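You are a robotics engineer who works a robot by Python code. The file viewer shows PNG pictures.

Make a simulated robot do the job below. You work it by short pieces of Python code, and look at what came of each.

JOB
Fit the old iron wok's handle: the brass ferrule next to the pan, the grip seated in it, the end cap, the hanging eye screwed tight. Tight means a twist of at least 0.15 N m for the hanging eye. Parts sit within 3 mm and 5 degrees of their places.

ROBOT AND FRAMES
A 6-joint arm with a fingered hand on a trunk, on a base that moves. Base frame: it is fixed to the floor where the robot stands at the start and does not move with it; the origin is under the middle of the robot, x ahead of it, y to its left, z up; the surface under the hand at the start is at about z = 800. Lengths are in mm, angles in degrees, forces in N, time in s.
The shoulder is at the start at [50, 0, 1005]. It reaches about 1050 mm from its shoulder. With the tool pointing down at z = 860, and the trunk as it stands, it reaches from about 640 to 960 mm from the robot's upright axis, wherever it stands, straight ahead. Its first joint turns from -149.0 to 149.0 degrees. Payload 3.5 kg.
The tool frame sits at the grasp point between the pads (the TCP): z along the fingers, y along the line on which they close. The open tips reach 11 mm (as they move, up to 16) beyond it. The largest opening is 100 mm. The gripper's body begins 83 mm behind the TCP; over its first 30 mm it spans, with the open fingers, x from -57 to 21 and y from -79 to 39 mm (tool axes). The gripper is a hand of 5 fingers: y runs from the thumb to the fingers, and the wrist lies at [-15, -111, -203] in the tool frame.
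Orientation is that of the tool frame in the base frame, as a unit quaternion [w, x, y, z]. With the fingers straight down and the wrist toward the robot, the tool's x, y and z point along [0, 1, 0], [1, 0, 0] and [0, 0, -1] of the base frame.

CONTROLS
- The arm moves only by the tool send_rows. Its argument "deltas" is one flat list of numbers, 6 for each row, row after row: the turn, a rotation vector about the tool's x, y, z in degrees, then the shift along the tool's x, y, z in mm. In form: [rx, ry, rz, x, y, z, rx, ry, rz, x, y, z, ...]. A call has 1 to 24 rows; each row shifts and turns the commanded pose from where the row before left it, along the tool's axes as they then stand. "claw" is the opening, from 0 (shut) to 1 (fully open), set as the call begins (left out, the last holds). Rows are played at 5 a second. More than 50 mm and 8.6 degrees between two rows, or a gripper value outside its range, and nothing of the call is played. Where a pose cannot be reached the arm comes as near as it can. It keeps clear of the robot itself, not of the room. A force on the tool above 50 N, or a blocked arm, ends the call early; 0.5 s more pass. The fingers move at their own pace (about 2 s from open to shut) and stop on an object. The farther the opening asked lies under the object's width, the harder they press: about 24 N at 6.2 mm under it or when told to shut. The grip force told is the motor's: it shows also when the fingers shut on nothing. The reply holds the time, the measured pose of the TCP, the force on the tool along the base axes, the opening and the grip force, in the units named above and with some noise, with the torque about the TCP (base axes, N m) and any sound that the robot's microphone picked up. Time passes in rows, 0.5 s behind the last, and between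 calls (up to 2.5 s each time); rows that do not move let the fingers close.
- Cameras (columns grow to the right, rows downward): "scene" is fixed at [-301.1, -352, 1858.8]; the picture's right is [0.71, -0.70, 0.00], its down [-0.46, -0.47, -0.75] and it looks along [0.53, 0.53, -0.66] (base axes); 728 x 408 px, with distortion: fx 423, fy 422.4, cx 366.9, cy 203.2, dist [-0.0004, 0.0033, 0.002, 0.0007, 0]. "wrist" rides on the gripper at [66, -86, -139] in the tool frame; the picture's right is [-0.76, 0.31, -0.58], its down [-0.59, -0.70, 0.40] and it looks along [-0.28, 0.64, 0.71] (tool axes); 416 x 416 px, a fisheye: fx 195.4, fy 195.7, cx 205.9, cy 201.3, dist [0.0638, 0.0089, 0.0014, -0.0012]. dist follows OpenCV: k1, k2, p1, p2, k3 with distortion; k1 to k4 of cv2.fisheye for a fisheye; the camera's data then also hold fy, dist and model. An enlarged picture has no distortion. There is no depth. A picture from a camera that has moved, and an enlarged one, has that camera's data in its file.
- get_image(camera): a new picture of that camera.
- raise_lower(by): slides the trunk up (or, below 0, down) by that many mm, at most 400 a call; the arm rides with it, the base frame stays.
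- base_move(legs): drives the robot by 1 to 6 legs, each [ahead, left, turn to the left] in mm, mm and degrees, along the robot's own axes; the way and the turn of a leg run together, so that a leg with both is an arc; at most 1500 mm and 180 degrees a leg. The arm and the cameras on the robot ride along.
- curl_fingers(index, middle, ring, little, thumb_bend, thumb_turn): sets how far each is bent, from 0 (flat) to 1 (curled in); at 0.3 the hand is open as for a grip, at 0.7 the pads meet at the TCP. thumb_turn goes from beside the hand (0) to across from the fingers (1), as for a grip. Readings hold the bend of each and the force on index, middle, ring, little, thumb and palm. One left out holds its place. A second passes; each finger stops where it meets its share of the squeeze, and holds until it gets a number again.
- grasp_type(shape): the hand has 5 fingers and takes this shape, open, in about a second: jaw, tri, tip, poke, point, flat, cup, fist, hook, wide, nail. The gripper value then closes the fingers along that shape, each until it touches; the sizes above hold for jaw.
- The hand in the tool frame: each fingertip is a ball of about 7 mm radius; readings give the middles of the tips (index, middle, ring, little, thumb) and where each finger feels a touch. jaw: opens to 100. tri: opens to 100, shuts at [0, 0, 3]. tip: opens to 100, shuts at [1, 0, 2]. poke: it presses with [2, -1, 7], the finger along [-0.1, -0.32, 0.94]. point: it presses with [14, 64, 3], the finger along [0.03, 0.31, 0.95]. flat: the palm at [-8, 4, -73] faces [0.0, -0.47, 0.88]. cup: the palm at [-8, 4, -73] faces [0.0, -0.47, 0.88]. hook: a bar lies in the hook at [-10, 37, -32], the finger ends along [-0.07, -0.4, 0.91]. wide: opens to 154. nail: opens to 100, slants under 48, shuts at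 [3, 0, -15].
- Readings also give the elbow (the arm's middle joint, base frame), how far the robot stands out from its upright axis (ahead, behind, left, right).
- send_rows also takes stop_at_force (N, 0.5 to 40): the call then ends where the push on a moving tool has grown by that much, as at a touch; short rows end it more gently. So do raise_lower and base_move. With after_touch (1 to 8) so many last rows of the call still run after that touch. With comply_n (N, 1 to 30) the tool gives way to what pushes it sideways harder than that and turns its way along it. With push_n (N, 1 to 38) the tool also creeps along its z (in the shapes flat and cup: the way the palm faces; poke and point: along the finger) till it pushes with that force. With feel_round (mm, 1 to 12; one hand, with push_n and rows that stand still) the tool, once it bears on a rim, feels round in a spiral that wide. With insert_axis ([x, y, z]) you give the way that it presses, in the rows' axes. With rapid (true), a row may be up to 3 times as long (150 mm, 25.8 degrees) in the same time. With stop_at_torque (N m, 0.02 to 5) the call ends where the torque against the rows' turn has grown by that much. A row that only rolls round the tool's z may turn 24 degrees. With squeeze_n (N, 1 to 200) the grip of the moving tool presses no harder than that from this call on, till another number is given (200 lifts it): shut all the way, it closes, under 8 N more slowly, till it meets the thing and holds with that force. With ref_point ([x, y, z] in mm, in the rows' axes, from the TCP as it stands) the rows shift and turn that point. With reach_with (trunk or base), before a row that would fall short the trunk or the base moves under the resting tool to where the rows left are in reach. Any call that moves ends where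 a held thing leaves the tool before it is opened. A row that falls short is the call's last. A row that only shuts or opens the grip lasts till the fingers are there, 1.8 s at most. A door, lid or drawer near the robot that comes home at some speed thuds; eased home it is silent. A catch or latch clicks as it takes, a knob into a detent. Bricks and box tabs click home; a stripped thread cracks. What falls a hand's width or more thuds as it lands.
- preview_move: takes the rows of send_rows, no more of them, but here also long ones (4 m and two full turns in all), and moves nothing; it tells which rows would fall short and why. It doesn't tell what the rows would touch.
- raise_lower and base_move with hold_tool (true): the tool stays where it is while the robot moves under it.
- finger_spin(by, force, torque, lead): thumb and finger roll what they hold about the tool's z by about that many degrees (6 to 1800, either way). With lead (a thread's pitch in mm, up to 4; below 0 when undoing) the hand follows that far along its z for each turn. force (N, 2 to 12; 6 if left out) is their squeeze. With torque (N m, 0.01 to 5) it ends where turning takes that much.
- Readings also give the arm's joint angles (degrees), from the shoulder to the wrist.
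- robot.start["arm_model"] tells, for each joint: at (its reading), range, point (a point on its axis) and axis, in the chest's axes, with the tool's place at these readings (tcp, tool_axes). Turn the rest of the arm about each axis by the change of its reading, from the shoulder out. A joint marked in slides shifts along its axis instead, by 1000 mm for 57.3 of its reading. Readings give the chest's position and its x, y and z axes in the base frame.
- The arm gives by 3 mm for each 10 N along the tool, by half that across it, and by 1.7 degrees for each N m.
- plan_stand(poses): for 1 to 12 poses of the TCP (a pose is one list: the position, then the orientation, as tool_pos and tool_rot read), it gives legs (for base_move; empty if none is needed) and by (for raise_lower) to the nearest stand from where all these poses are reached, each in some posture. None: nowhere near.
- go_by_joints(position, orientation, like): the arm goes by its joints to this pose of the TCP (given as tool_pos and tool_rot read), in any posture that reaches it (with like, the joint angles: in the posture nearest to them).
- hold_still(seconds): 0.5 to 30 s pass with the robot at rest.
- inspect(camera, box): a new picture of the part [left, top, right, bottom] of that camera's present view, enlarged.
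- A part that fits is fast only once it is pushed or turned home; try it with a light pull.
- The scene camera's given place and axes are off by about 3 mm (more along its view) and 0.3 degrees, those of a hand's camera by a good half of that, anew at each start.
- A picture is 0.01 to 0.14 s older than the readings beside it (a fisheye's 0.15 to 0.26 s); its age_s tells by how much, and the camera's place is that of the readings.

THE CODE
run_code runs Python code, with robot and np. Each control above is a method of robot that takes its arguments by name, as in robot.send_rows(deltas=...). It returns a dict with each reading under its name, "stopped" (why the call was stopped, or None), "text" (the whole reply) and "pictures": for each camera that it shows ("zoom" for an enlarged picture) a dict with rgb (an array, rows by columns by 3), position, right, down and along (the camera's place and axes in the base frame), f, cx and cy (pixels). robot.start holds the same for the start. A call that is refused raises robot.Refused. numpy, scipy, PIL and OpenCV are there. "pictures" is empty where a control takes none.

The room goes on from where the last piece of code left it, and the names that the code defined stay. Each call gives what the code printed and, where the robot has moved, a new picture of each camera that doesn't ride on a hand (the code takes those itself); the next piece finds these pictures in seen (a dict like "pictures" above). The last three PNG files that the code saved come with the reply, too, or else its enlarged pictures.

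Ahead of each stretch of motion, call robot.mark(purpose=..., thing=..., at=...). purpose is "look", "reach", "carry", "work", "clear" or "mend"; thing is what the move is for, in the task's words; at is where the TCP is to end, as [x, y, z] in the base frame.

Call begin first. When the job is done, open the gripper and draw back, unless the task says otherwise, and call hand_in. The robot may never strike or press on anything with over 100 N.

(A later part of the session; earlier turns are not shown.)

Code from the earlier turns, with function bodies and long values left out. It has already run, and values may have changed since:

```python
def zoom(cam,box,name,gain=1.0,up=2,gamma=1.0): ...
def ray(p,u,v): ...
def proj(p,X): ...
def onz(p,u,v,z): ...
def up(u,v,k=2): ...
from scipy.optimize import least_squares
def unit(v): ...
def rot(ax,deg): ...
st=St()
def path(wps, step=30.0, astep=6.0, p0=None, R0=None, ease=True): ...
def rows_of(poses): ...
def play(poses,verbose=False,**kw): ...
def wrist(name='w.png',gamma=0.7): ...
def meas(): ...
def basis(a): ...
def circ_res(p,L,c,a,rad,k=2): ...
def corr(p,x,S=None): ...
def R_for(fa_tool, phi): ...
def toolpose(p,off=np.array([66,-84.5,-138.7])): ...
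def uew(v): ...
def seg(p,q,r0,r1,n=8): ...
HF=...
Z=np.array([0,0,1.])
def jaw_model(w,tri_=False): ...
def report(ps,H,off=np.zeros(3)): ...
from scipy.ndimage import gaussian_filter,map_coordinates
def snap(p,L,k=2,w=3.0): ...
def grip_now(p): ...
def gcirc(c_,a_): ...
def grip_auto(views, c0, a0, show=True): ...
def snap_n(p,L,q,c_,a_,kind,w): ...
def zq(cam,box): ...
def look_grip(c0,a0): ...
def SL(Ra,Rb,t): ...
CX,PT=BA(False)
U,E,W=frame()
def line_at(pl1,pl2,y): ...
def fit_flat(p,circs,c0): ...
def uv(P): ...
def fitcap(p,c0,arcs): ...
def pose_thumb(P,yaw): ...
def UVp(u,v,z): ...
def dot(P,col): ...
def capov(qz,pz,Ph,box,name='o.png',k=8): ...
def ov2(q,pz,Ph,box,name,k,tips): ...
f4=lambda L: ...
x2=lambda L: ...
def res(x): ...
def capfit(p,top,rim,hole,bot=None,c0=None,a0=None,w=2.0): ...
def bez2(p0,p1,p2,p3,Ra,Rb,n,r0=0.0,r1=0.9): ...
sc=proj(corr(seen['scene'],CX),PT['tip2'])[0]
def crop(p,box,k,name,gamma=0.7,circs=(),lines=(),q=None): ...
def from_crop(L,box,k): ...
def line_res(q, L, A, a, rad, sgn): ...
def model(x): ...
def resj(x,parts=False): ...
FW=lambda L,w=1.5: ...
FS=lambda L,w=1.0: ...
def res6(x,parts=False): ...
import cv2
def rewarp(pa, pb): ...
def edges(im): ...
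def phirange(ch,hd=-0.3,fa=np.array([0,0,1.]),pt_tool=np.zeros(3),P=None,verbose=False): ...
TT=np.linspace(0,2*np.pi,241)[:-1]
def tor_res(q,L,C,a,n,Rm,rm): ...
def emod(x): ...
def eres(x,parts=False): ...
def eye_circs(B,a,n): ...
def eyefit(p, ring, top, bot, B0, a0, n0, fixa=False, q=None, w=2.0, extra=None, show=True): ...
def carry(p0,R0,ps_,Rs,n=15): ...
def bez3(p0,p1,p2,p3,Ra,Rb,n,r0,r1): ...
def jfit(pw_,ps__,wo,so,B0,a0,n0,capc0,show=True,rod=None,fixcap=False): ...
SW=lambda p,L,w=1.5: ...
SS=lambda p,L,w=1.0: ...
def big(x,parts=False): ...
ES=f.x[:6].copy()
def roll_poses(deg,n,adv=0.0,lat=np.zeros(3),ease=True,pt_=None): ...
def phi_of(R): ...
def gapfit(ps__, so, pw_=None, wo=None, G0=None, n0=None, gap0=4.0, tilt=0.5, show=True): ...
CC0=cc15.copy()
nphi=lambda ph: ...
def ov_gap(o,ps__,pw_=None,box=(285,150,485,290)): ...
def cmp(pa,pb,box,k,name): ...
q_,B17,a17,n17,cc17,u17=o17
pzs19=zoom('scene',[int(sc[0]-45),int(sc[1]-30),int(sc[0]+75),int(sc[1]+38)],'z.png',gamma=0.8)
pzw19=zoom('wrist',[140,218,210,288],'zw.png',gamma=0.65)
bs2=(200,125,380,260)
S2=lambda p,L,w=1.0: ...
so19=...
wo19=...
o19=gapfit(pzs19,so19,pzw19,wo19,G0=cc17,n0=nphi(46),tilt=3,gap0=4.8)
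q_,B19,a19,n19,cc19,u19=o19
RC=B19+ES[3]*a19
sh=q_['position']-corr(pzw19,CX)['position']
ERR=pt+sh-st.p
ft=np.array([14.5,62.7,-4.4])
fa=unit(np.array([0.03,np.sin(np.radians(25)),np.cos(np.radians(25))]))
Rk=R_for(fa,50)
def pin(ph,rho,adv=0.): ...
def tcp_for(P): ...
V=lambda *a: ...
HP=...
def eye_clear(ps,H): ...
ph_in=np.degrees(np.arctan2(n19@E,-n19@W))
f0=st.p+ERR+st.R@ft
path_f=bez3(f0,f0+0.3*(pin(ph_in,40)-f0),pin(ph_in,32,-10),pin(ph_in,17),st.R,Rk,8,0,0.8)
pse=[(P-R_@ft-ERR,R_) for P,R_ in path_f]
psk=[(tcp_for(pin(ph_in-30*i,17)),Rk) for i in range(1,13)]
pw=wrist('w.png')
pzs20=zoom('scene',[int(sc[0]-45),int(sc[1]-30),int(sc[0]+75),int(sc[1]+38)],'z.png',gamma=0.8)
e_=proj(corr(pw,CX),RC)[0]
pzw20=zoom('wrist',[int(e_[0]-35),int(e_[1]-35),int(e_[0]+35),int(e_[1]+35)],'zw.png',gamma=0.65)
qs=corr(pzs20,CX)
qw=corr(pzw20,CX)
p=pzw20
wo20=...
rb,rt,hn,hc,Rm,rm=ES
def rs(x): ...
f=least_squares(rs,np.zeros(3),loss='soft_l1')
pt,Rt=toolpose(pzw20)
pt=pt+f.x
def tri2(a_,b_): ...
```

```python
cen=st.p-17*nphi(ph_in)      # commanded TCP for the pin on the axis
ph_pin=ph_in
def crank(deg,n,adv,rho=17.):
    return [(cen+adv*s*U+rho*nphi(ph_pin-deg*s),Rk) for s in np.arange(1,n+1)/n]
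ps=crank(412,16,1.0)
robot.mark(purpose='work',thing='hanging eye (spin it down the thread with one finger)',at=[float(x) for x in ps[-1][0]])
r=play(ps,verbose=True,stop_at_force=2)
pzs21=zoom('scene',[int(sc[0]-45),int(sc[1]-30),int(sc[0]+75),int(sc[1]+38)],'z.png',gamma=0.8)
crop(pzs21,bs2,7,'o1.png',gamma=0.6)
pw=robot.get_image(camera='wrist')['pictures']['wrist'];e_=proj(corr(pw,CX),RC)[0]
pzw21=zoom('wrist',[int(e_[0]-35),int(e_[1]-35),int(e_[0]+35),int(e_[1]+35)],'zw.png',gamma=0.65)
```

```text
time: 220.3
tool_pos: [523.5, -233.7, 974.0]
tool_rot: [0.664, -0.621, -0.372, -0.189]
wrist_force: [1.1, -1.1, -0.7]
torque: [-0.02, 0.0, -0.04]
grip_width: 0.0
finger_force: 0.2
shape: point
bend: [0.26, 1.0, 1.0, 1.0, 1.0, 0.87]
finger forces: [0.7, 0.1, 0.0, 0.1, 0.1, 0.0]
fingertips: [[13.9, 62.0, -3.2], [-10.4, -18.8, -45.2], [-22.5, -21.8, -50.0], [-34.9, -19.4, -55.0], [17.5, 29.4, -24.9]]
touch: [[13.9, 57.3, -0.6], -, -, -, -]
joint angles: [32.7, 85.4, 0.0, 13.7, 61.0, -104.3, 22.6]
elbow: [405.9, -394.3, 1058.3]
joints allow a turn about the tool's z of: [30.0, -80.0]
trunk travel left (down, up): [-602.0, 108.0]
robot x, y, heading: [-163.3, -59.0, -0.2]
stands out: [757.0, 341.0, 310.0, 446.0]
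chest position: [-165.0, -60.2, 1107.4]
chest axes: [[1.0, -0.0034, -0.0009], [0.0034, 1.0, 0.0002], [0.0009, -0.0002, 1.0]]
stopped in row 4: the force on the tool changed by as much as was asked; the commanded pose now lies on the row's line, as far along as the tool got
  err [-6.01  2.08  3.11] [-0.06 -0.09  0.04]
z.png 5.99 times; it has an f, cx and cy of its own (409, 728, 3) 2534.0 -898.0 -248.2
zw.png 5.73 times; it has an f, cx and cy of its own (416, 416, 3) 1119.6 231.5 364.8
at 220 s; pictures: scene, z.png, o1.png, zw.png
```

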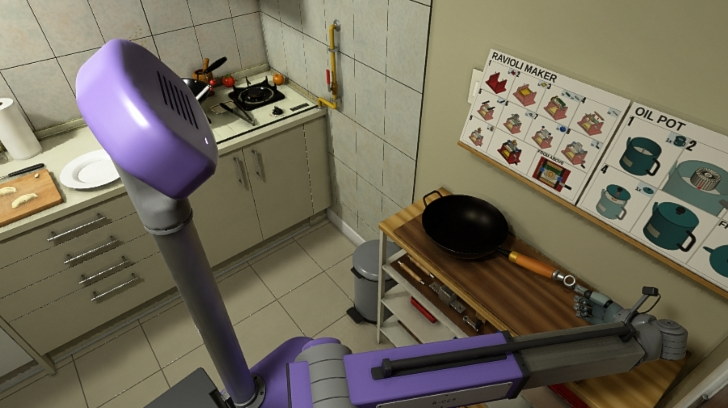

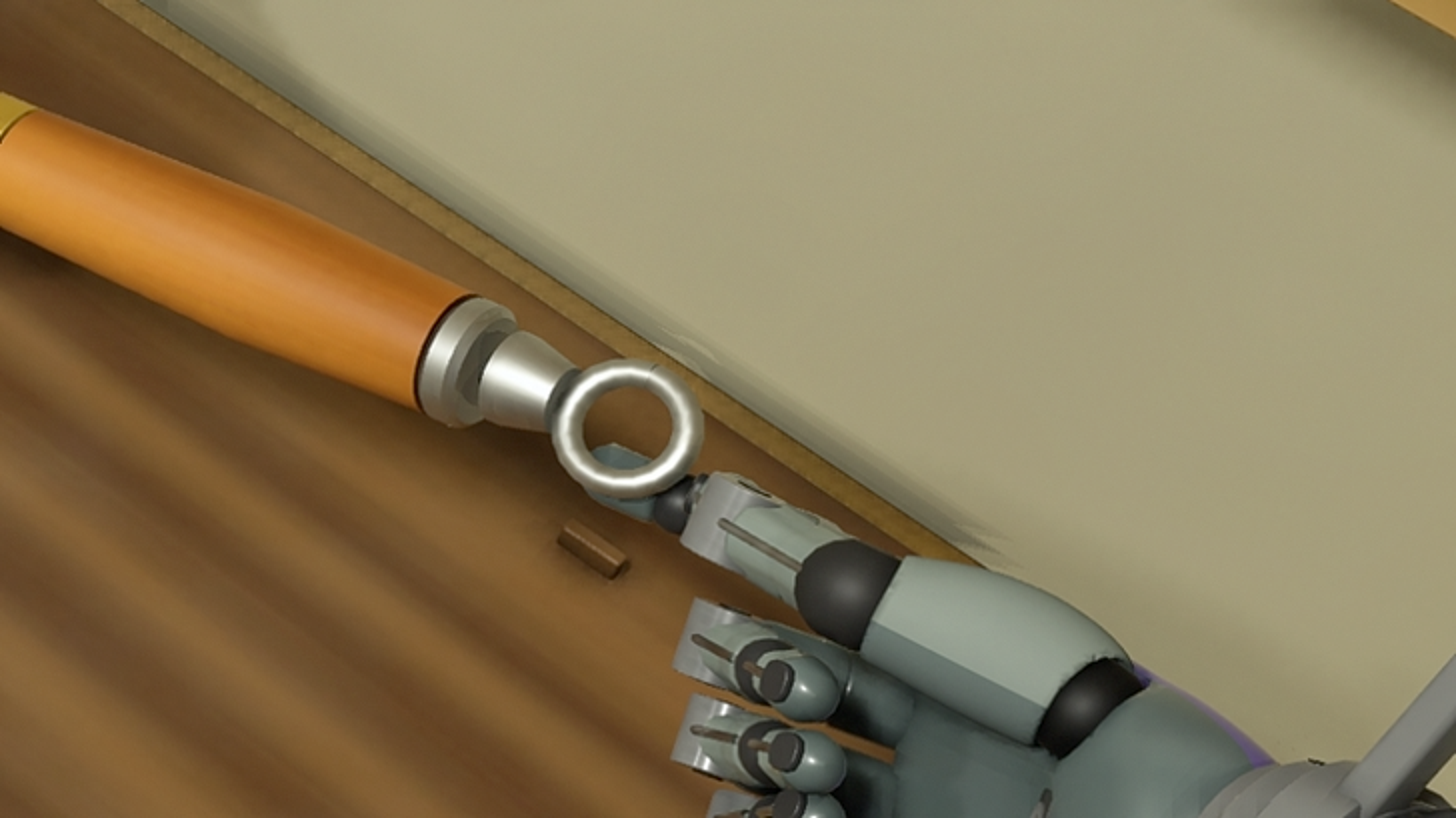

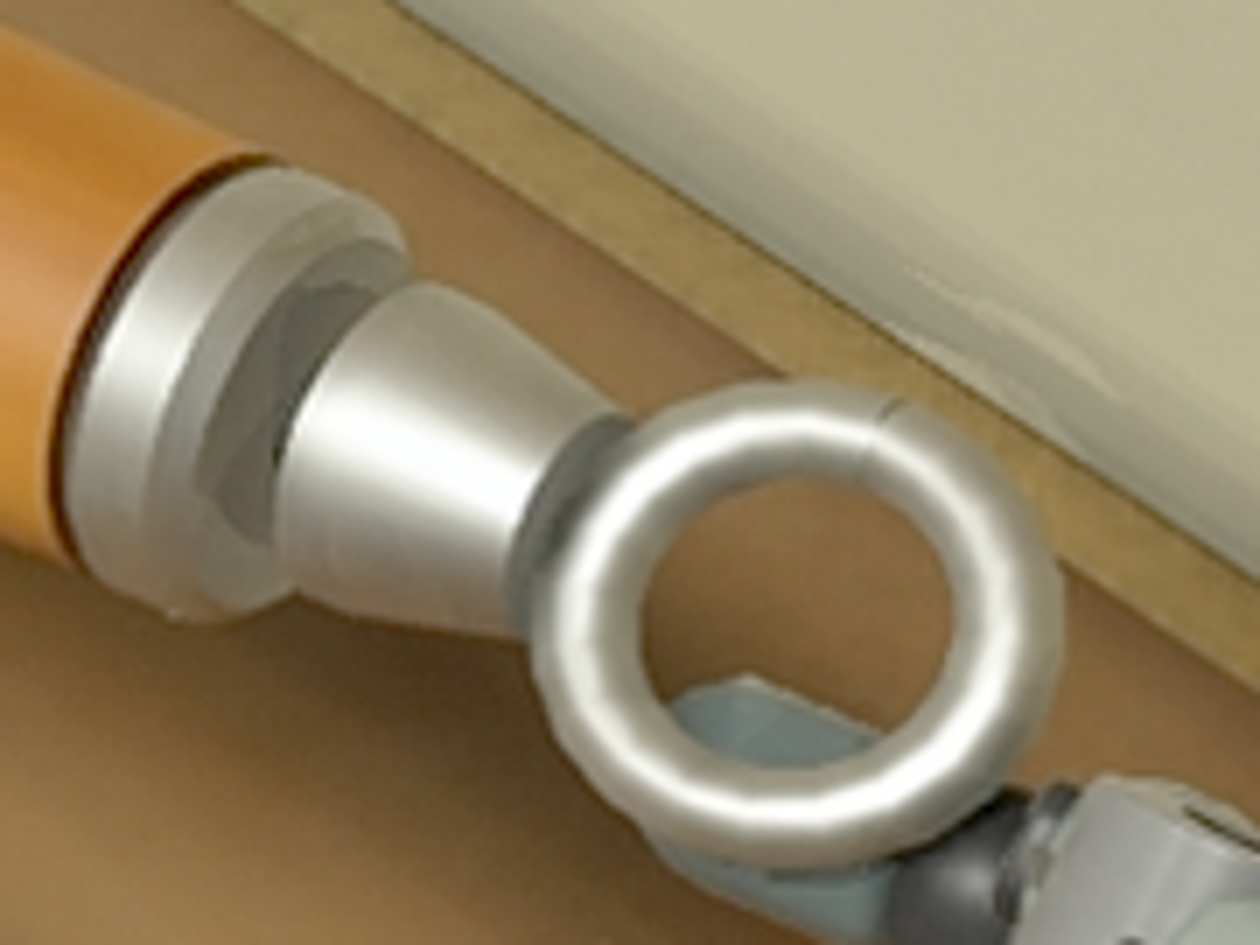

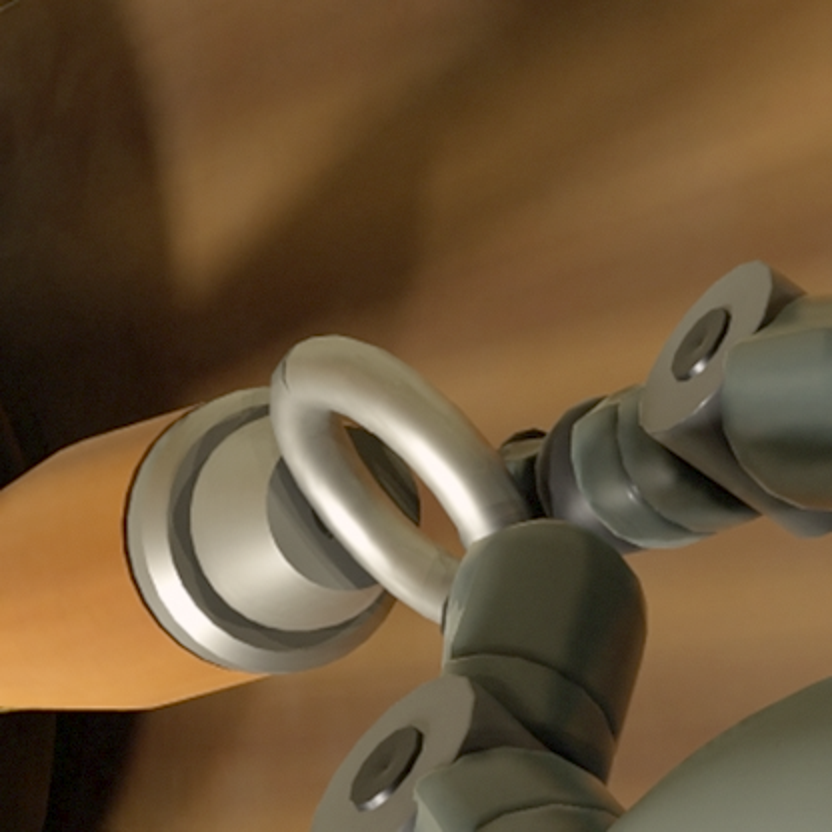

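```python
SBOX=[int(sc[0]-45),int(sc[1]-30),int(sc[0]+75),int(sc[1]+38)]
def sshot(): return robot.inspect(camera='scene',box=SBOX)['pictures']['zoom']
def tshift(pa,pb,box,m=45):
    A=pa['rgb'].astype(np.float32);B=pb['rgb'].astype(np.float32);x0,y0,x1,y1=box
    fe=lambda I:np.dstack([(I[...,0]-I[...,2]),I[...,2]*1.5,I[...,0]]).astype(np.float32)
    T=fe(A)[y0:y1,x0:x1];X0,Y0=max(x0-m,0),max(y0-m,0);S=fe(B)[Y0:y1+m,X0:x1+m]
    M=cv2.matchTemplate(S,T,cv2.TM_CCOEFF_NORMED);j,i=np.unravel_index(M.argmax(),M.shape)
    sub=lambda a,b,c:0.5*(a-c)/(a-2*b+c)
    return np.array([X0+i-x0+sub(M[j,i-1],M[j,i],M[j,i+1]),Y0+j-y0+sub(M[j-1,i],M[j,i],M[j+1,i])]),float(M.max())
U0,E0,W0_=U.copy(),E.copy(),W.copy()
def track(p,show=True):
    # cap top centre, rod direction and nut gap from one scene zoom; the wok is taken to stand flat
    d,s=tshift(pzs19,p,(190,150,238,200));q=corr(p,CX)
    sh=lambda L,dd:[(x+2*dd[0],y+2*dd[1]) for x,y in L]
    Lc={k:snap(p,sh(so19[k],d),w=1.2) for k in('ctop','crim','cbot')}
    def un(x):
        cc=cc19+np.array([x[0],x[1],0]);yaw=np.degrees(((cc-CC0)@E0)/330.);return cc,rot(Z,yaw)@U0
    def rs(x):
        cc,u=un(x);return np.r_[circ_res(q,Lc['ctop'],cc,u,12.9),circ_res(q,Lc['crim'],cc+2.1*u,u,15),circ_res(q,Lc['cbot'],cc+7.2*u,u,15)]
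    g=onz(q,*(proj(q,cc19)[0]+d),cc19[2])-cc19
    f=least_squares(rs,g[:2],loss='soft_l1',f_scale=0.4);cc,u=un(f.x)
    # nut: strongest dark-to-bright step of its foot along the axis
    im=gaussian_filter(((p['rgb']/255.)**0.7).mean(-1),0.7);e1,e2=basis(u);t=np.linspace(0,2*np.pi,181)[:-1]
    Cc=np.outer(np.cos(t),e1)+np.outer(np.sin(t),e2);v=unit(q['position']-cc);v=unit(v-(v@u)*u);Cc=Cc[Cc@v>0.75]
    gs=np.arange(-1.5,7,0.05);val=[]
    for g_ in gs:
        Q=proj(q,cc+1.15*W0_-g_*u+ES[0]*Cc);val.append(map_coordinates(im,[Q[:,1],Q[:,0]],order=3).mean())
    dv=np.gradient(val);k=int(np.argmax(dv[gs>-1.0]))+int((gs<=-1.0).sum());gap=gs[k]
    if show: print('match %.2f'%s,'cap shift (U,E,W)',np.array([(cc-CC0)@a for a in(U0,E0,W0_)]).round(2),'gap %.2f'%gap,'rms %.2f'%np.sqrt(np.mean(f.fun**2)))
    return cc,u,gap
for p in (pzs19,pzs20,pzs21): cc,u,gap=track(p)
def setaxis(u):
    global U,E,W
    U=u.copy();E=unit(np.cross(U,Z));W=np.cross(E,U)
setaxis(u);print(U,E,W)
RC=cc+1.15*W-(gap+ES[3])*U;print(RC)
Mtool=np.array([0.5,0,2.5])
def fork(tau,ph,back=0.,lat=np.zeros(3)):
    fa=np.array([0,np.sin(np.radians(tau)),np.cos(np.radians(tau))]);R=R_for(fa,ph)
    return RC-back*U+lat-R@Mtool-ERR,R
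HT=jaw_model(44,True)
for tau in (20,25,30,35):
    out=[]
    for phs in (range(50,151,5),range(50,-141,-5)):
        ps=[fork(tau,ph) for ph in phs];ok=None
        lo,hi=1,len(ps)
        while lo<hi:
            m=(lo+hi+1)//2;seq=ps[:m][::2]+[ps[m-1]]
            if robot.preview_move(deltas=rows_of(seq))['text'].startswith('every'): lo=m
            else: hi=m-1
        out.append(list(phs)[lo-1])
    print('tau',tau,'range',out)
    report([fork(tau,ph) for ph in range(out[1],out[0]+1,10)],{k:HT[k] for k in('body','wrist','cam')})
```

```text
match 1.00 cap shift (U,E,W) [ 0.01 -3.57  0.26] gap 4.70 rms 0.24
match 1.00 cap shift (U,E,W) [-0.01 -3.6   0.25] gap 4.70 rms 0.27
match 0.99 cap shift (U,E,W) [ 0.19 -9.16  0.32] gap 4.65 rms 0.46
[ 0.11  0.94 -0.31] [ 0.99 -0.12  0.  ] [0.04 0.31 0.95]
[ 579.87 -220.65  954.25]
tau 20 range [130, -35]
        ['wok', 'handle', 'mat', 'wall', 'ledge', 'eye', 'side']
    body [283.  76.  83.  99.  83.  73. 146.] [14 12  8 16 16  0 14]
   wrist [370. 157. 134. 128.  24.  47.  37.] [ 0  0 16  0  0  0 16]
     cam [389. 182. 167.  87.  19.  78. 129.] [2 0 0 1 6 0 0]
tau 25 range [125, -45]
        ['wok', 'handle', 'mat', 'wall', 'ledge', 'eye', 'side']
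    body [279.  74.  78.  94.  81.  73. 146.] [15 13  8 17 17  0 13]
   wrist [371. 156. 145. 136.  39.  47.  38.] [ 0 17 17  0  0  0 17]
     cam [391. 182. 146.  93.  24.  78. 120.] [5 2 0 3 8 0 0]
tau 30 range [125, -75]
        ['wok', 'handle', 'mat', 'wall', 'ledge', 'eye', 'side']
    body [274.  73.  73.  90.  79.  73. 146.] [18 16 11 20 20  0 14]
   wrist [371. 156. 141. 121.  48.  47.  39.] [ 0 20 12 20 20  0 15]
     cam [392. 182. 116.  96.  27.  78. 110.] [ 9  6  0  7 12  0  0]
tau 35 range [125, -95]
        ['wok', 'handle', 'mat', 'wall', 'ledge', 'eye', 'side']
    body [270.  71.  68.  87.  72.  73. 146.] [20 18 13 22 22  0 15]
   wrist [369. 155. 129. 104.  29.  47.  36.] [22 20 12 21 22  0 13]
     cam [392. 182. 112.  95.  27.  78. 110.] [12  9  1 10 15  0  2]
at 220 s; pictures: scene
```

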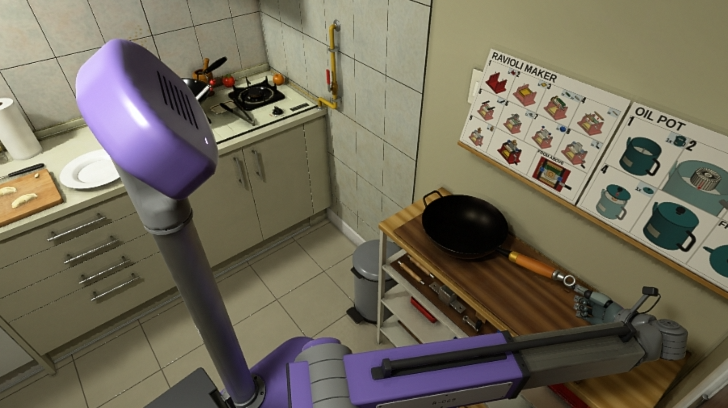

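```python
def fork_contact(w,tau,back,dy=0.,xi=2.,li=8,lt=35):
    a=np.array([0,np.sin(np.radians(tau)),np.cos(np.radians(tau))]);ex=np.array([1.,0,0]);ey=np.cross(a,ex)
    C=Mtool+back*a+dy*ey
    I0=V(xi,w/2+6.5,3.5);T0=V(0,-(w/2+7.5),3)
    F={'index':[(I0+s*V(0,np.sin(np.radians(li)),-np.cos(np.radians(li))),6.3 if s<12 else 7.2) for s in np.arange(0,36,2.)],
       'thumb':[(T0+s*V(0,-np.sin(np.radians(lt)),-np.cos(np.radians(lt))),7.5 if s<8 else 9) for s in np.arange(0,20,2.)]}
    out={}
    for k,S in F.items():
        res=None
        # hand rolls + about a, so the ring plane turns by - in the hand; start with the plane across (b=90)
        for b in np.arange(90,-1,-1.):
            t=np.cos(np.radians(b))*ey-np.sin(np.radians(b))*ex   # arc direction, ahead of the index
            Cc=C+13*(np.outer(np.cos(TT),a)+np.outer(np.sin(TT),t))
            D=np.array([np.linalg.norm(Cc-c_,axis=1)-r_-3.2 for c_,r_ in S]);i,j=np.unravel_index(D.argmin(),D.shape)
            if D[i,j]<0:
                nrm=unit(Cc[j]-S[i][0]);res=(b,round(float(np.cross(Cc[j]-C,nrm)@a),1),int(i*2),round(float(nrm@a),2));break
        out[k]=res
    sph={k:round(min(np.linalg.norm(c_-C)-r_-16.2 for c_,r_ in S),1) for k,S in F.items()}
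    return out,sph
for back in (0,2,4):
    for w in (14,18,22,26,44): print(back,w,fork_contact(w,33,back))
```

```text
0 14 ({'index': (np.float64(48.0), 7.3, 0, 0.25), 'thumb': (np.float64(65.0), 3.9, 8, 0.26)}, {'index': np.float64(-8.9), 'thumb': np.float64(-9.2)})
0 18 ({'index': (np.float64(42.0), 8.7, 0, 0.04), 'thumb': (np.float64(47.0), 9.4, 0, -0.04)}, {'index': np.float64(-6.9), 'thumb': np.float64(-7.2)})
0 22 ({'index': (np.float64(34.0), 9.2, 0, -0.15), 'thumb': (np.float64(39.0), 9.8, 0, 0.14)}, {'index': np.float64(-4.9), 'thumb': np.float64(-5.2)})
0 26 ({'index': (np.float64(25.0), 8.5, 0, -0.32), 'thumb': (np.float64(30.0), 9.1, 0, 0.29)}, {'index': np.float64(-2.9), 'thumb': np.float64(-3.2)})
0 44 ({'index': None, 'thumb': None}, {'index': np.float64(6.1), 'thumb': np.float64(5.8)})
2 14 ({'index': (np.float64(44.0), 8.8, 0, 0.27), 'thumb': (np.float64(56.0), 6.5, 2, 0.02)}, {'index': np.float64(-10.0), 'thumb': np.float64(-8.1)})
2 18 ({'index': (np.float64(41.0), 9.7, 0, 0.12), 'thumb': (np.float64(46.0), 8.6, 0, 0.09)}, {'index': np.float64(-8.0), 'thumb': np.float64(-6.1)})
2 22 ({'index': (np.float64(35.0), 10.3, 0, -0.05), 'thumb': (np.float64(37.0), 8.8, 0, 0.25)}, {'index': np.float64(-6.0), 'thumb': np.float64(-4.1)})
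2 26 ({'index': (np.float64(28.0), 9.8, 0, -0.19), 'thumb': (np.float64(25.0), 7.5, 0, 0.43)}, {'index': np.float64(-4.0), 'thumb': np.float64(-2.1)})
2 44 ({'index': None, 'thumb': None}, {'index': np.float64(5.0), 'thumb': np.float64(6.9)})
4 14 ({'index': (np.float64(41.0), 9.8, 0, 0.24), 'thumb': (np.float64(56.0), 6.5, 0, 0.02)}, {'index': np.float64(-10.8), 'thumb': np.float64(-6.8)})
4 18 ({'index': (np.float64(39.0), 10.6, 0, 0.16), 'thumb': (np.float64(44.0), 7.6, 0, 0.21)}, {'index': np.float64(-8.9), 'thumb': np.float64(-4.8)})
4 22 ({'index': (np.float64(35.0), 11.2, 0, 0.01), 'thumb': (np.float64(32.0), 7.4, 0, 0.4)}, {'index': np.float64(-6.9), 'thumb': np.float64(-2.8)})
4 26 ({'index': (np.float64(30.0), 11.0, 0, -0.1), 'thumb': (np.float64(16.0), 4.8, 0, 0.57)}, {'index': np.float64(-5.0), 'thumb': np.float64(-0.8)})
4 44 ({'index': None, 'thumb': None}, {'index': np.float64(4.0), 'thumb': np.float64(8.1)})
at 220 s; pictures: none, as the robot has not moved
```

```python
TAU=33
ERR=0.6*U0-1.6*E0-0.4*W0_+(st.p-meas()[0])*0   # real minus commanded, as found before the stop
# st.p is the measured pose since the stop; before it measured - commanded was (-0.46,-0.13,-0.73)
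ERR=ERR-np.array([-0.46,-0.13,-0.73])
pf,Rf=fork(TAU,40,back=1)
p1=RC-Rf@np.array([6,32,13.])-ERR
ps=path([(p1,Rf)],step=9,astep=5)
print(len(ps),robot.preview_move(deltas=rows_of(ps+[fork(TAU,ph,1) for ph in (40,0,-40,-82,-40,40,80,122)]))['text'].split('\n')[0])
eye_clear(ps,HP)
robot.mark(purpose='mend',thing='hanging eye (one finger slid the wok; change to thumb and index)',at=[float(x) for x in p1])
r=play(ps)
r=robot.grasp_type(shape='tip');st.r=r;print(r['fingertips'],r['finger forces'])
robot.mark(purpose='reach',thing='hanging eye',at=[float(x) for x in pf])
ps=path([(pf,Rf)],step=9);ps+=[ps[-1]]*(8-len(ps))
r=play(ps,verbose=True,claw=0.2,squeeze_n=12)
pzs22=zoom('scene',SBOX,'z.png',gamma=0.8);track(pzs22)
pzw22=zoom('wrist',[160,205,230,275],'zw.png',gamma=0.65)
```

```text
6 every row is in reach
index to ring sphere -9.4 0
thumb to ring sphere 5.8 1
fist to ring sphere 12.4 5
body to ring sphere 48.3 0
t 221.9 stop None pos [560.1, -242.5, 972.2] F [0.1, -0.2, -0.2] T [0.01, 0.02, 0.02] w 93.0 ff [0.0, 0.0, 0.2, 0.0, 0.0, 0.0] q [32.0, 83.7, 0.0, 16.6, 65.5, -108.6, 34.8]
  err [-0.92  0.12 -1.37] [ 0.32  0.32 -0.12]
[[0.7, 55.6, -1.8], [-9.3, -12.9, -33.2], [-23.9, -18.8, -41.1], [-32.9, -17.1, -49.7], [2.0, -51.7, 5.0]] [0.0, 0.0, 0.0, 0.0, 0.1, 0.0]
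time: 224.9
tool_pos: [580.2, -224.0, 953.8]
tool_rot: [0.739, -0.59, -0.286, -0.158]
wrist_force: [-0.4, 0.1, 0.5]
mean force: [0.3, 0.0, 0.01]
torque: [0.01, 0.0, 0.0]
grip_width: 21.7
finger_force: 0.1
shape: tip
bend: [0.61, 0.91, 0.94, 0.96, 0.6, 1.0]
finger forces: [0.0, 0.1, 0.0, 0.0, 0.1, 0.0]
fingertips: [[1.0, 17.0, 3.8], [-9.4, -12.6, -32.0], [-25.2, -17.2, -41.4], [-32.7, -15.7, -49.6], [0.2, -19.9, 2.0]]
joint angles: [30.0, 82.4, 0.0, 17.2, 65.6, -106.3, 34.3]
elbow: [470.1, -398.7, 1014.5]
joints allow a turn about the tool's z of: [20.0, -90.0]
trunk travel left (down, up): [-602.0, 108.0]
robot x, y, heading: [-163.3, -59.0, -0.2]
stands out: [806.0, 341.0, 310.0, 442.0]
chest position: [-164.9, -60.1, 1107.4]
chest axes: [[1.0, -0.0034, -0.001], [0.0034, 1.0, 0.0002], [0.001, -0.0002, 1.0]]
  err [-0.85  0.77  0.05] [ 0.15  0.22 -0.1 ]
z.png 5.99 times; it has an f, cx and cy of its own (409, 728, 3) 2534.0 -898.0 -248.2
match 0.99 cap shift (U,E,W) [ 0.18 -9.14  0.31] gap 4.65 rms 0.42
zw.png 5.62 times; it has an f, cx and cy of its own (416, 416, 3) 1097.6 273.2 -20.7
at 225 s; pictures: scene, z.png, zw.png
```

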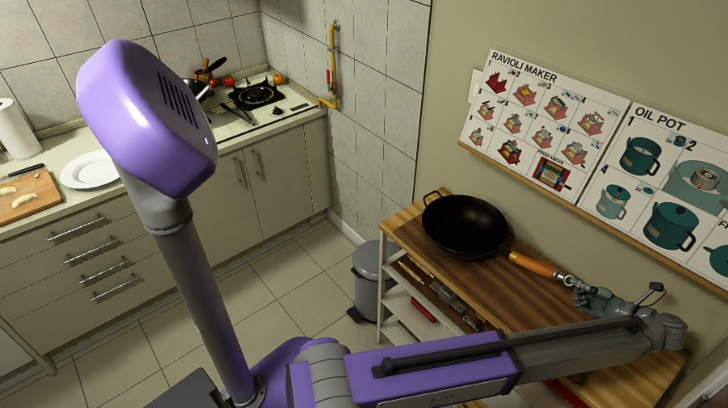

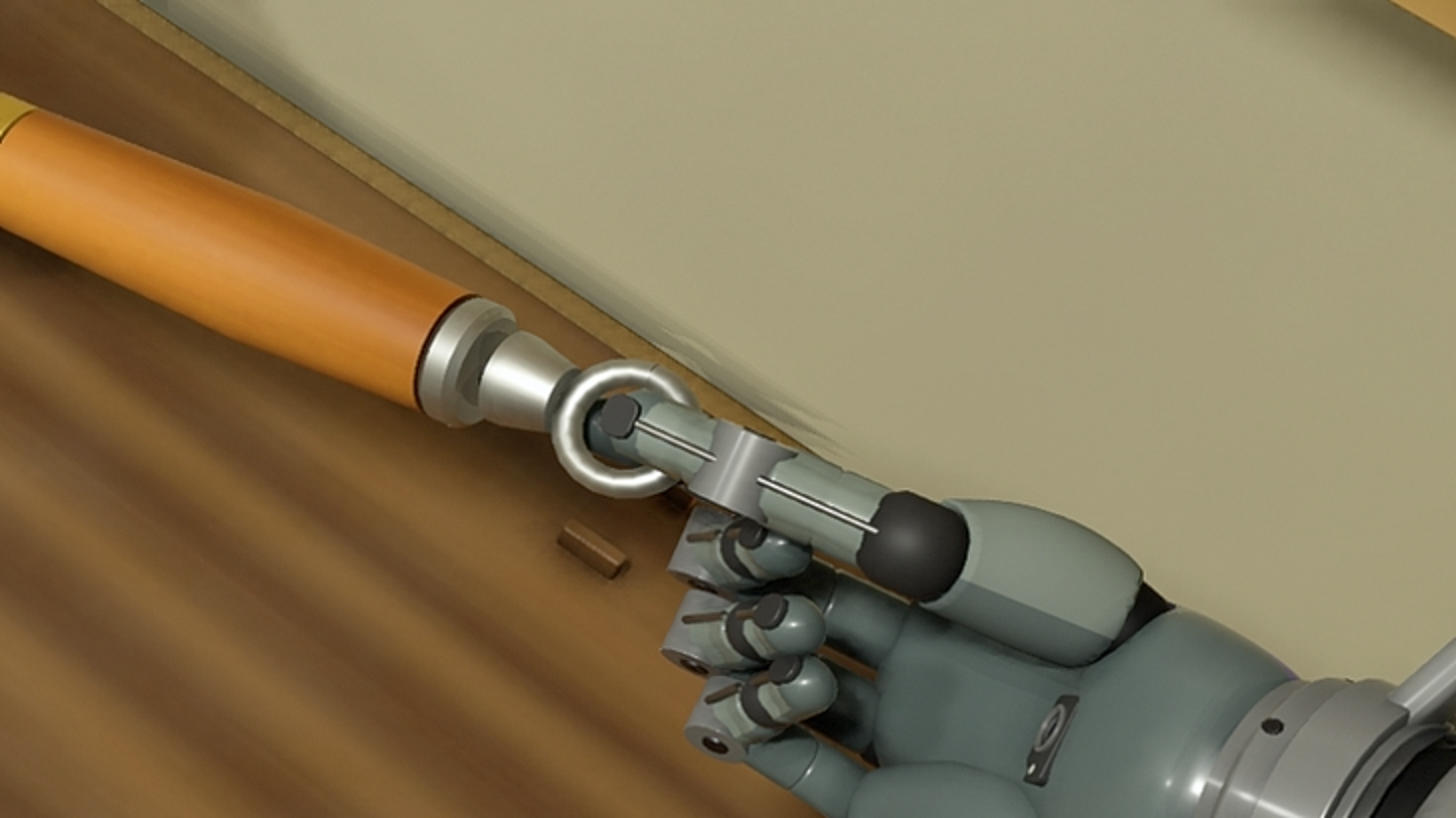

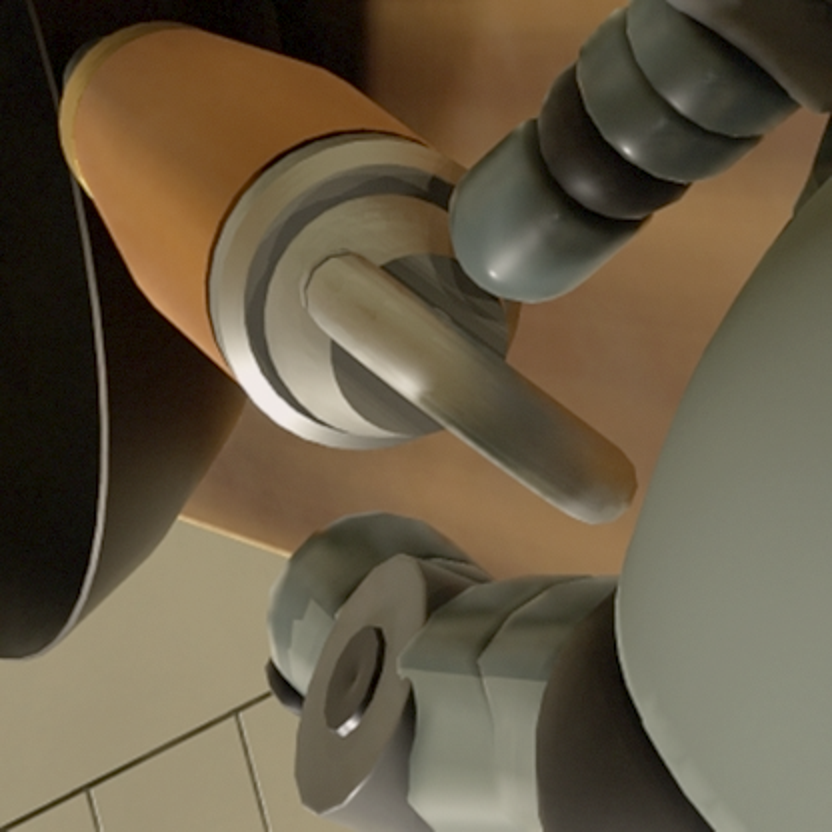

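```python
p=pzw22
wo22=dict(ring=SW(p,[(304,297),(315,268),(345,253),(380,270),(430,306),(490,352),(550,400),(610,448),(636,485),(620,517),(590,524),(545,500),(480,455),(420,410),(360,362),(320,328)]),
 top=SW(p,[(331,355),(340,392),(365,420),(400,435),(430,434),(400,260),(430,254),(505,320)]),
 bot=SW(p,[(263,320),(272,275),(300,230),(345,202),(395,196),(435,206),(275,370),(305,412)]),
 ctop=SW(p,[(243,310),(252,260),(285,212),(335,180),(390,175),(255,360)]),cbot=SW(p,[(211,290),(220,235),(255,185),(310,148),(375,135),(222,350),(260,410),(320,443)]))
cc,u,gap=track(pzs22);gapb=gap+0.3
B22=cc+1.15*W-gapb*u;qw=corr(pzw22,CX);rb,rt,hn,hc,Rm,rm=ES
def rs(x):
    q=dict(qw);q['position']=qw['position']+x[:3];n=nphi(x[3])
    return np.r_[tor_res(q,wo22['ring'],B22-hc*u,-u,n,Rm,rm),circ_res(q,wo22['bot'],B22,u,rb),circ_res(q,wo22['top'],B22-hn*u,u,rt),circ_res(q,wo22['ctop'],cc,u,12.9),circ_res(q,wo22['cbot'],cc+7.2*u,u,15),x[:3]/4]
f=least_squares(rs,np.r_[0,0,0,30.],loss='soft_l1');print(f.x,np.sqrt(np.mean(f.fun**2)))
pt,Rt=toolpose(pzw22);pt=pt+f.x[:3];RC=B22-hc*u
print('real-cmd',uew(pt-st.p),'ring centre in tool',Rt.T@(RC-pt),'axis in tool',Rt.T@u)
q=dict(qw);q['position']=qw['position']+f.x[:3]
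tips=[pt+Rt@np.array(st.r['fingertips'][i]) for i in(0,4)]
crop(pzw22,(90,50,330,370),3,'o2.png',0.6,eye_circs(B22,-u,nphi(f.x[3]))+[(T,unit(T-q['position']),r_,'magenta') for T,r_ in zip(tips,(6.3,8))],q=q)
qs=corr(pzs22,CX);crop(pzs22,(250,160,400,280),8,'o1.png',0.6,eye_circs(B22,-u,nphi(f.x[3]))+[(T,unit(T-qs['position']),r_,'magenta') for T,r_ in zip(tips,(6.3,8))])
```

```text
match 0.99 cap shift (U,E,W) [ 0.18 -9.14  0.31] gap 4.65 rms 0.42
[-0.5   0.01 -0.42 38.02] 1.5845992794167485
real-cmd [-0.34 -2.04 -0.66] ring centre in tool [1.82 0.68 3.9 ] axis in tool [-0.    0.54  0.84]
at 225 s; pictures: o2.png, o1.png
```

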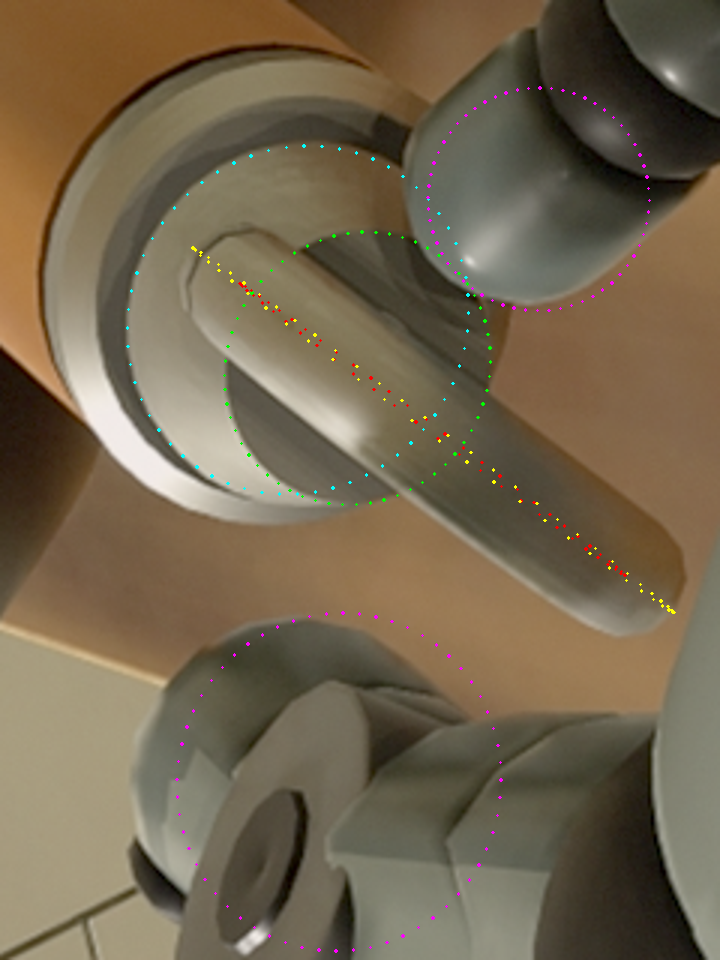

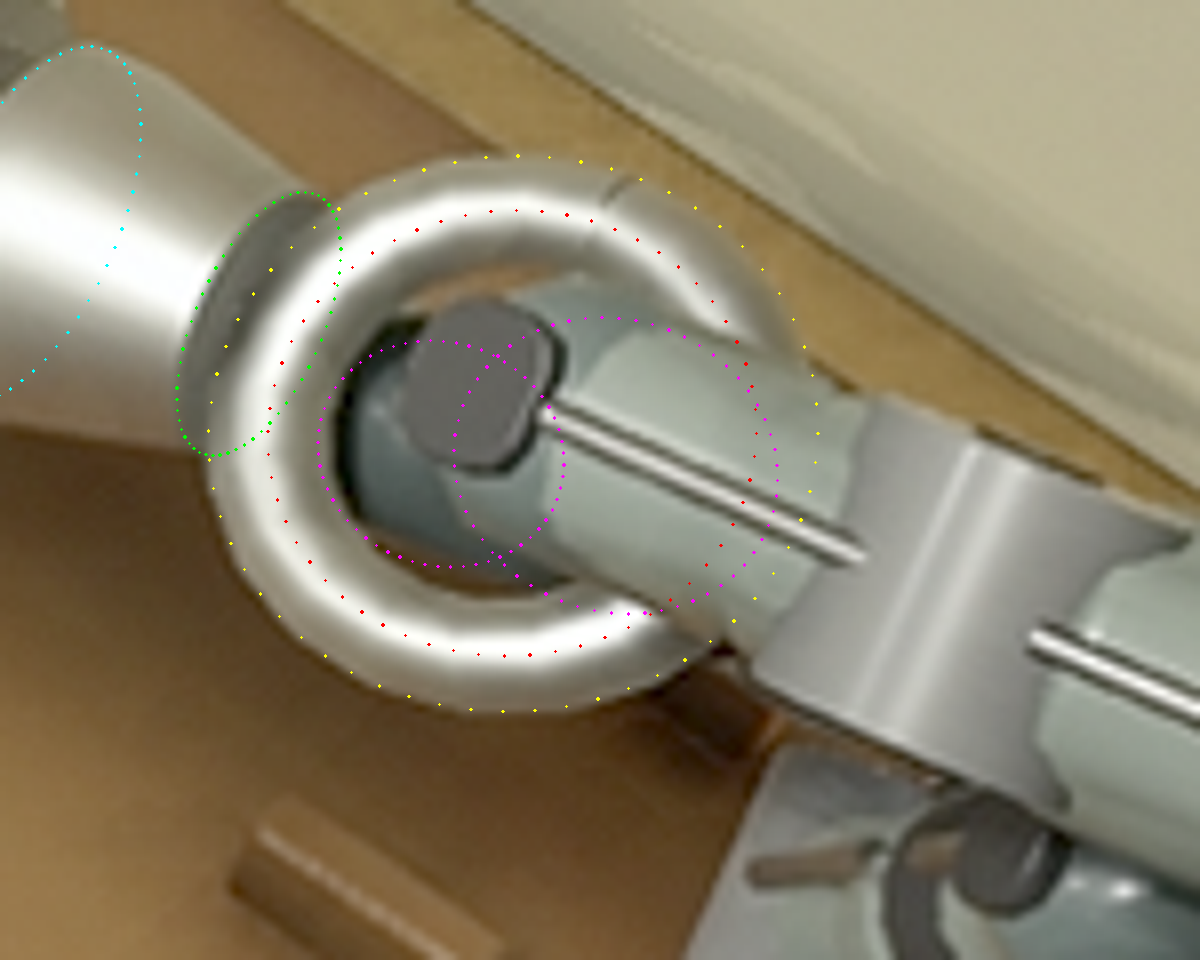

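```python
Mtool=np.array([1.6,-0.8,3.0]);ERR=pt-st.p
def stroke(ph0,ph1,n,adv=0.,ease=0.3,back=1.0):
    out=[]
    for s in np.arange(1,n+1)/n:
        t=(1-ease)*s+ease*(3*s*s-2*s**3);out.append(fork(TAU,ph0+(ph1-ph0)*t,back=back-adv*t))
    return out
ps=stroke(40,-80,16,adv=0.2,ease=0.2)
print(robot.preview_move(deltas=rows_of(ps))['text'].split('\n')[0])
robot.mark(purpose='work',thing='hanging eye (screw it on)',at=[float(x) for x in ps[-1][0]])
r=play(ps+[ps[-1]],verbose=True,stop_at_torque=0.2)
pzs23=zoom('scene',SBOX,'z.png',gamma=0.8);track(pzs23)
pzw23=zoom('wrist',[160,205,230,275],'zw.png',gamma=0.65)
```

```text
every row is in reach
time: 228.8
tool_pos: [577.6, -224.1, 957.2]
tool_rot: [0.618, -0.43, 0.633, 0.179]
wrist_force: [-0.2, 0.5, 0.4]
torque: [-0.04, 0.01, 0.03]
grip_width: 19.1
finger_force: 0.0
shape: tip
bend: [0.6, 0.91, 0.94, 0.96, 0.62, 1.0]
finger forces: [1.6, 0.0, 0.0, 0.0, 1.6, 0.0]
fingertips: [[0.2, 16.9, 4.1], [-9.1, -10.7, -31.6], [-25.2, -17.2, -41.4], [-32.9, -15.7, -49.6], [0.5, -18.2, 2.8]]
touch: [[-2.6, 10.9, 4.8], -, -, -, [5.2, -15.1, 0.3]]
joint angles: [29.8, 84.9, 0.0, 15.6, 67.0, -114.1, 156.8]
elbow: [448.1, -385.0, 1049.2]
joints allow a turn about the tool's z of: [10.0, -310.0]
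trunk travel left (down, up): [-602.0, 108.0]
robot x, y, heading: [-163.3, -59.0, -0.2]
stands out: [772.0, 341.0, 310.0, 424.0]
chest position: [-165.0, -59.9, 1107.4]
chest axes: [[1.0, -0.0034, -0.0009], [0.0034, 1.0, 0.0], [0.0009, 0.0, 1.0]]
  err [-1.54 -1.38  0.33] [-0.05  0.17  0.07]
z.png 5.99 times; it has an f, cx and cy of its own (409, 728, 3) 2534.0 -898.0 -248.2
match 1.00 cap shift (U,E,W) [ 0.03 -7.36  0.26] gap 4.50 rms 0.25
zw.png 5.62 times; it has an f, cx and cy of its own (416, 416, 3) 1097.6 273.2 -20.7
at 229 s; pictures: scene, z.png, zw.png
```

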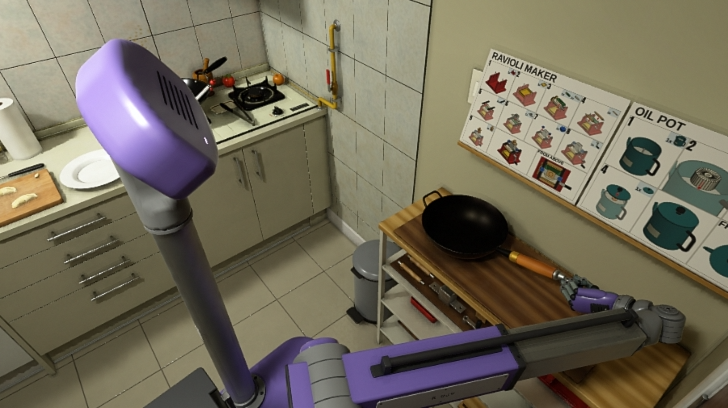

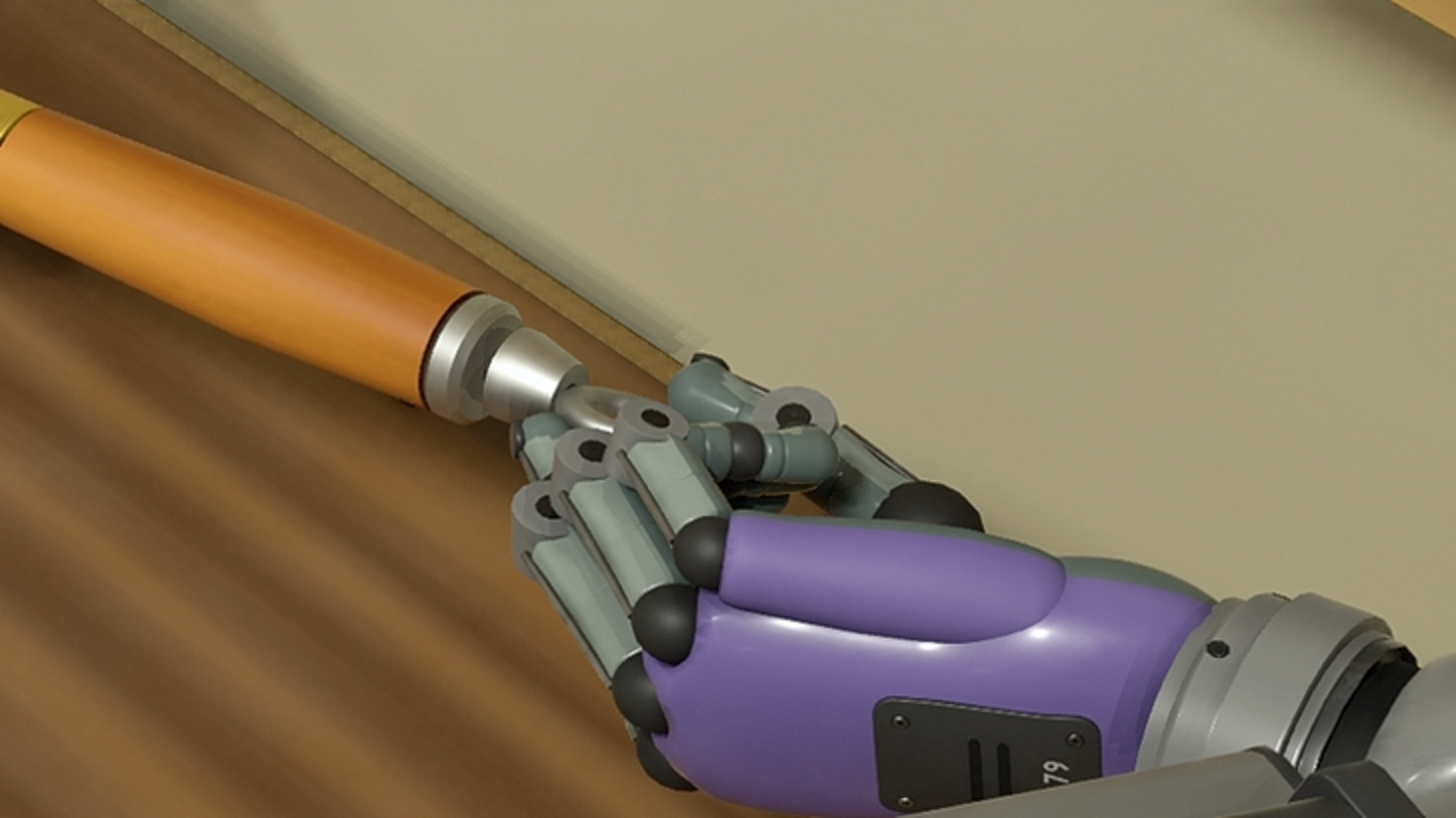

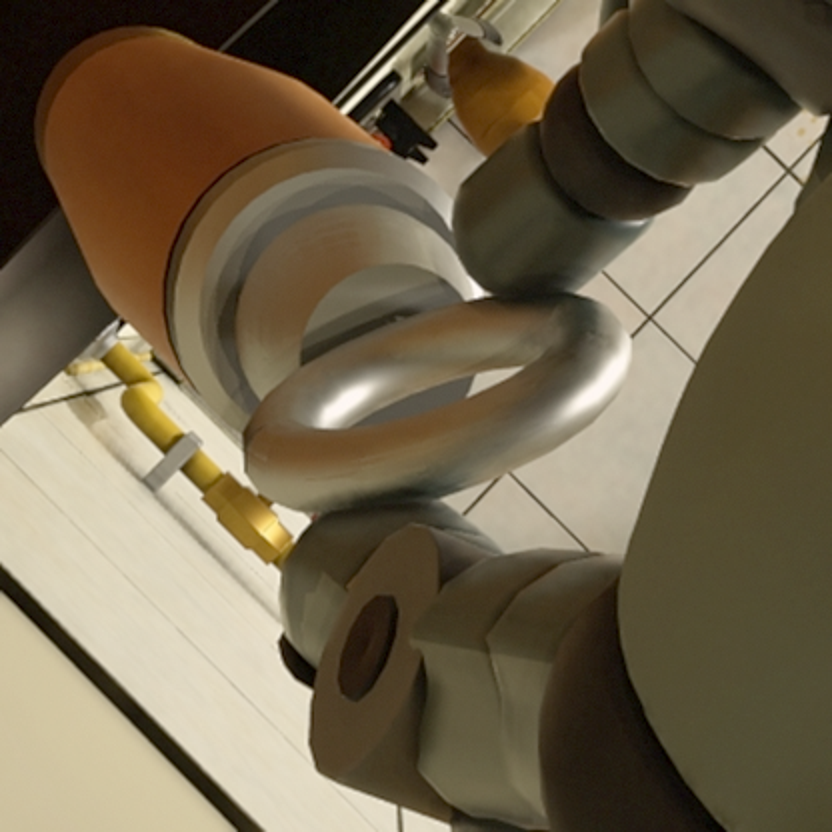

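```python
def wfit(p,wo,cc,u,gap,ph0,show=True,name='o2.png'):
    B=cc+1.15*W-(gap+0.3)*u;qw=corr(p,CX);rb,rt,hn,hc,Rm,rm=ES
    def rs(x):
        q=dict(qw);q['position']=qw['position']+x[:3];n=nphi(x[3]);o=tor_res(q,wo['ring'],B-hc*u,-u,n,Rm,rm)
        for k,c_,r_ in (('bot',B,rb),('top',B-hn*u,rt),('ctop',cc,12.9),('cbot',cc+7.2*u,15)):
            if k in wo: o=o+circ_res(q,wo[k],c_,u,r_)
        return np.r_[o,x[:3]/4]
    f=least_squares(rs,np.r_[0,0,0,ph0],loss='soft_l1');pt,Rt=toolpose(p);pt=pt+f.x[:3];C=B-hc*u
    print('rms %.2f'%np.sqrt(np.mean(f.fun**2)),'ring normal phi %.1f'%f.x[3],'real-cmd',uew(pt-st.p).round(2),'ring centre in tool',(Rt.T@(C-pt)).round(2))
    q=dict(qw);q['position']=qw['position']+f.x[:3]
    if show: crop(p,(60,50,340,370),3,name,0.6,eye_circs(B,-u,nphi(f.x[3])),q=q)
    return pt-st.p,f.x[3],C
p=pzw23
wo23=dict(ring=SW(p,[(244,450),(255,408),(290,378),(340,350),(400,322),(460,303),(580,294),(615,315),(632,350),(622,392),(580,430),(520,465),(460,490),(300,510),(260,490),(340,430),(400,416),(470,392),(490,369)]),
 top=SW(p,[(302,340),(318,300),(350,273),(400,264),(445,280)]),bot=SW(p,[(235,325),(245,275),(275,233),(320,209),(375,205),(420,222),(243,370)]),
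 cbot=SW(p,[(171,290),(182,235),(215,185),(270,150),(335,141),(182,355)]))
cc,u,gap=track(pzs23);setaxis(u)
e80,phn,RC=wfit(pzw23,wo23,cc,u,gap,-33.)
print('beta',90-abs(phn-(-80)))
e40=ERR.copy()
```

```text
match 1.00 cap shift (U,E,W) [ 0.03 -7.36  0.26] gap 4.50 rms 0.25
rms 1.18 ring normal phi -25.5 real-cmd [-1.72 -1.69  0.76] ring centre in tool [ 3.29 -0.71  5.59]
beta 35.46389405445314
at 229 s; pictures: o2.png
```

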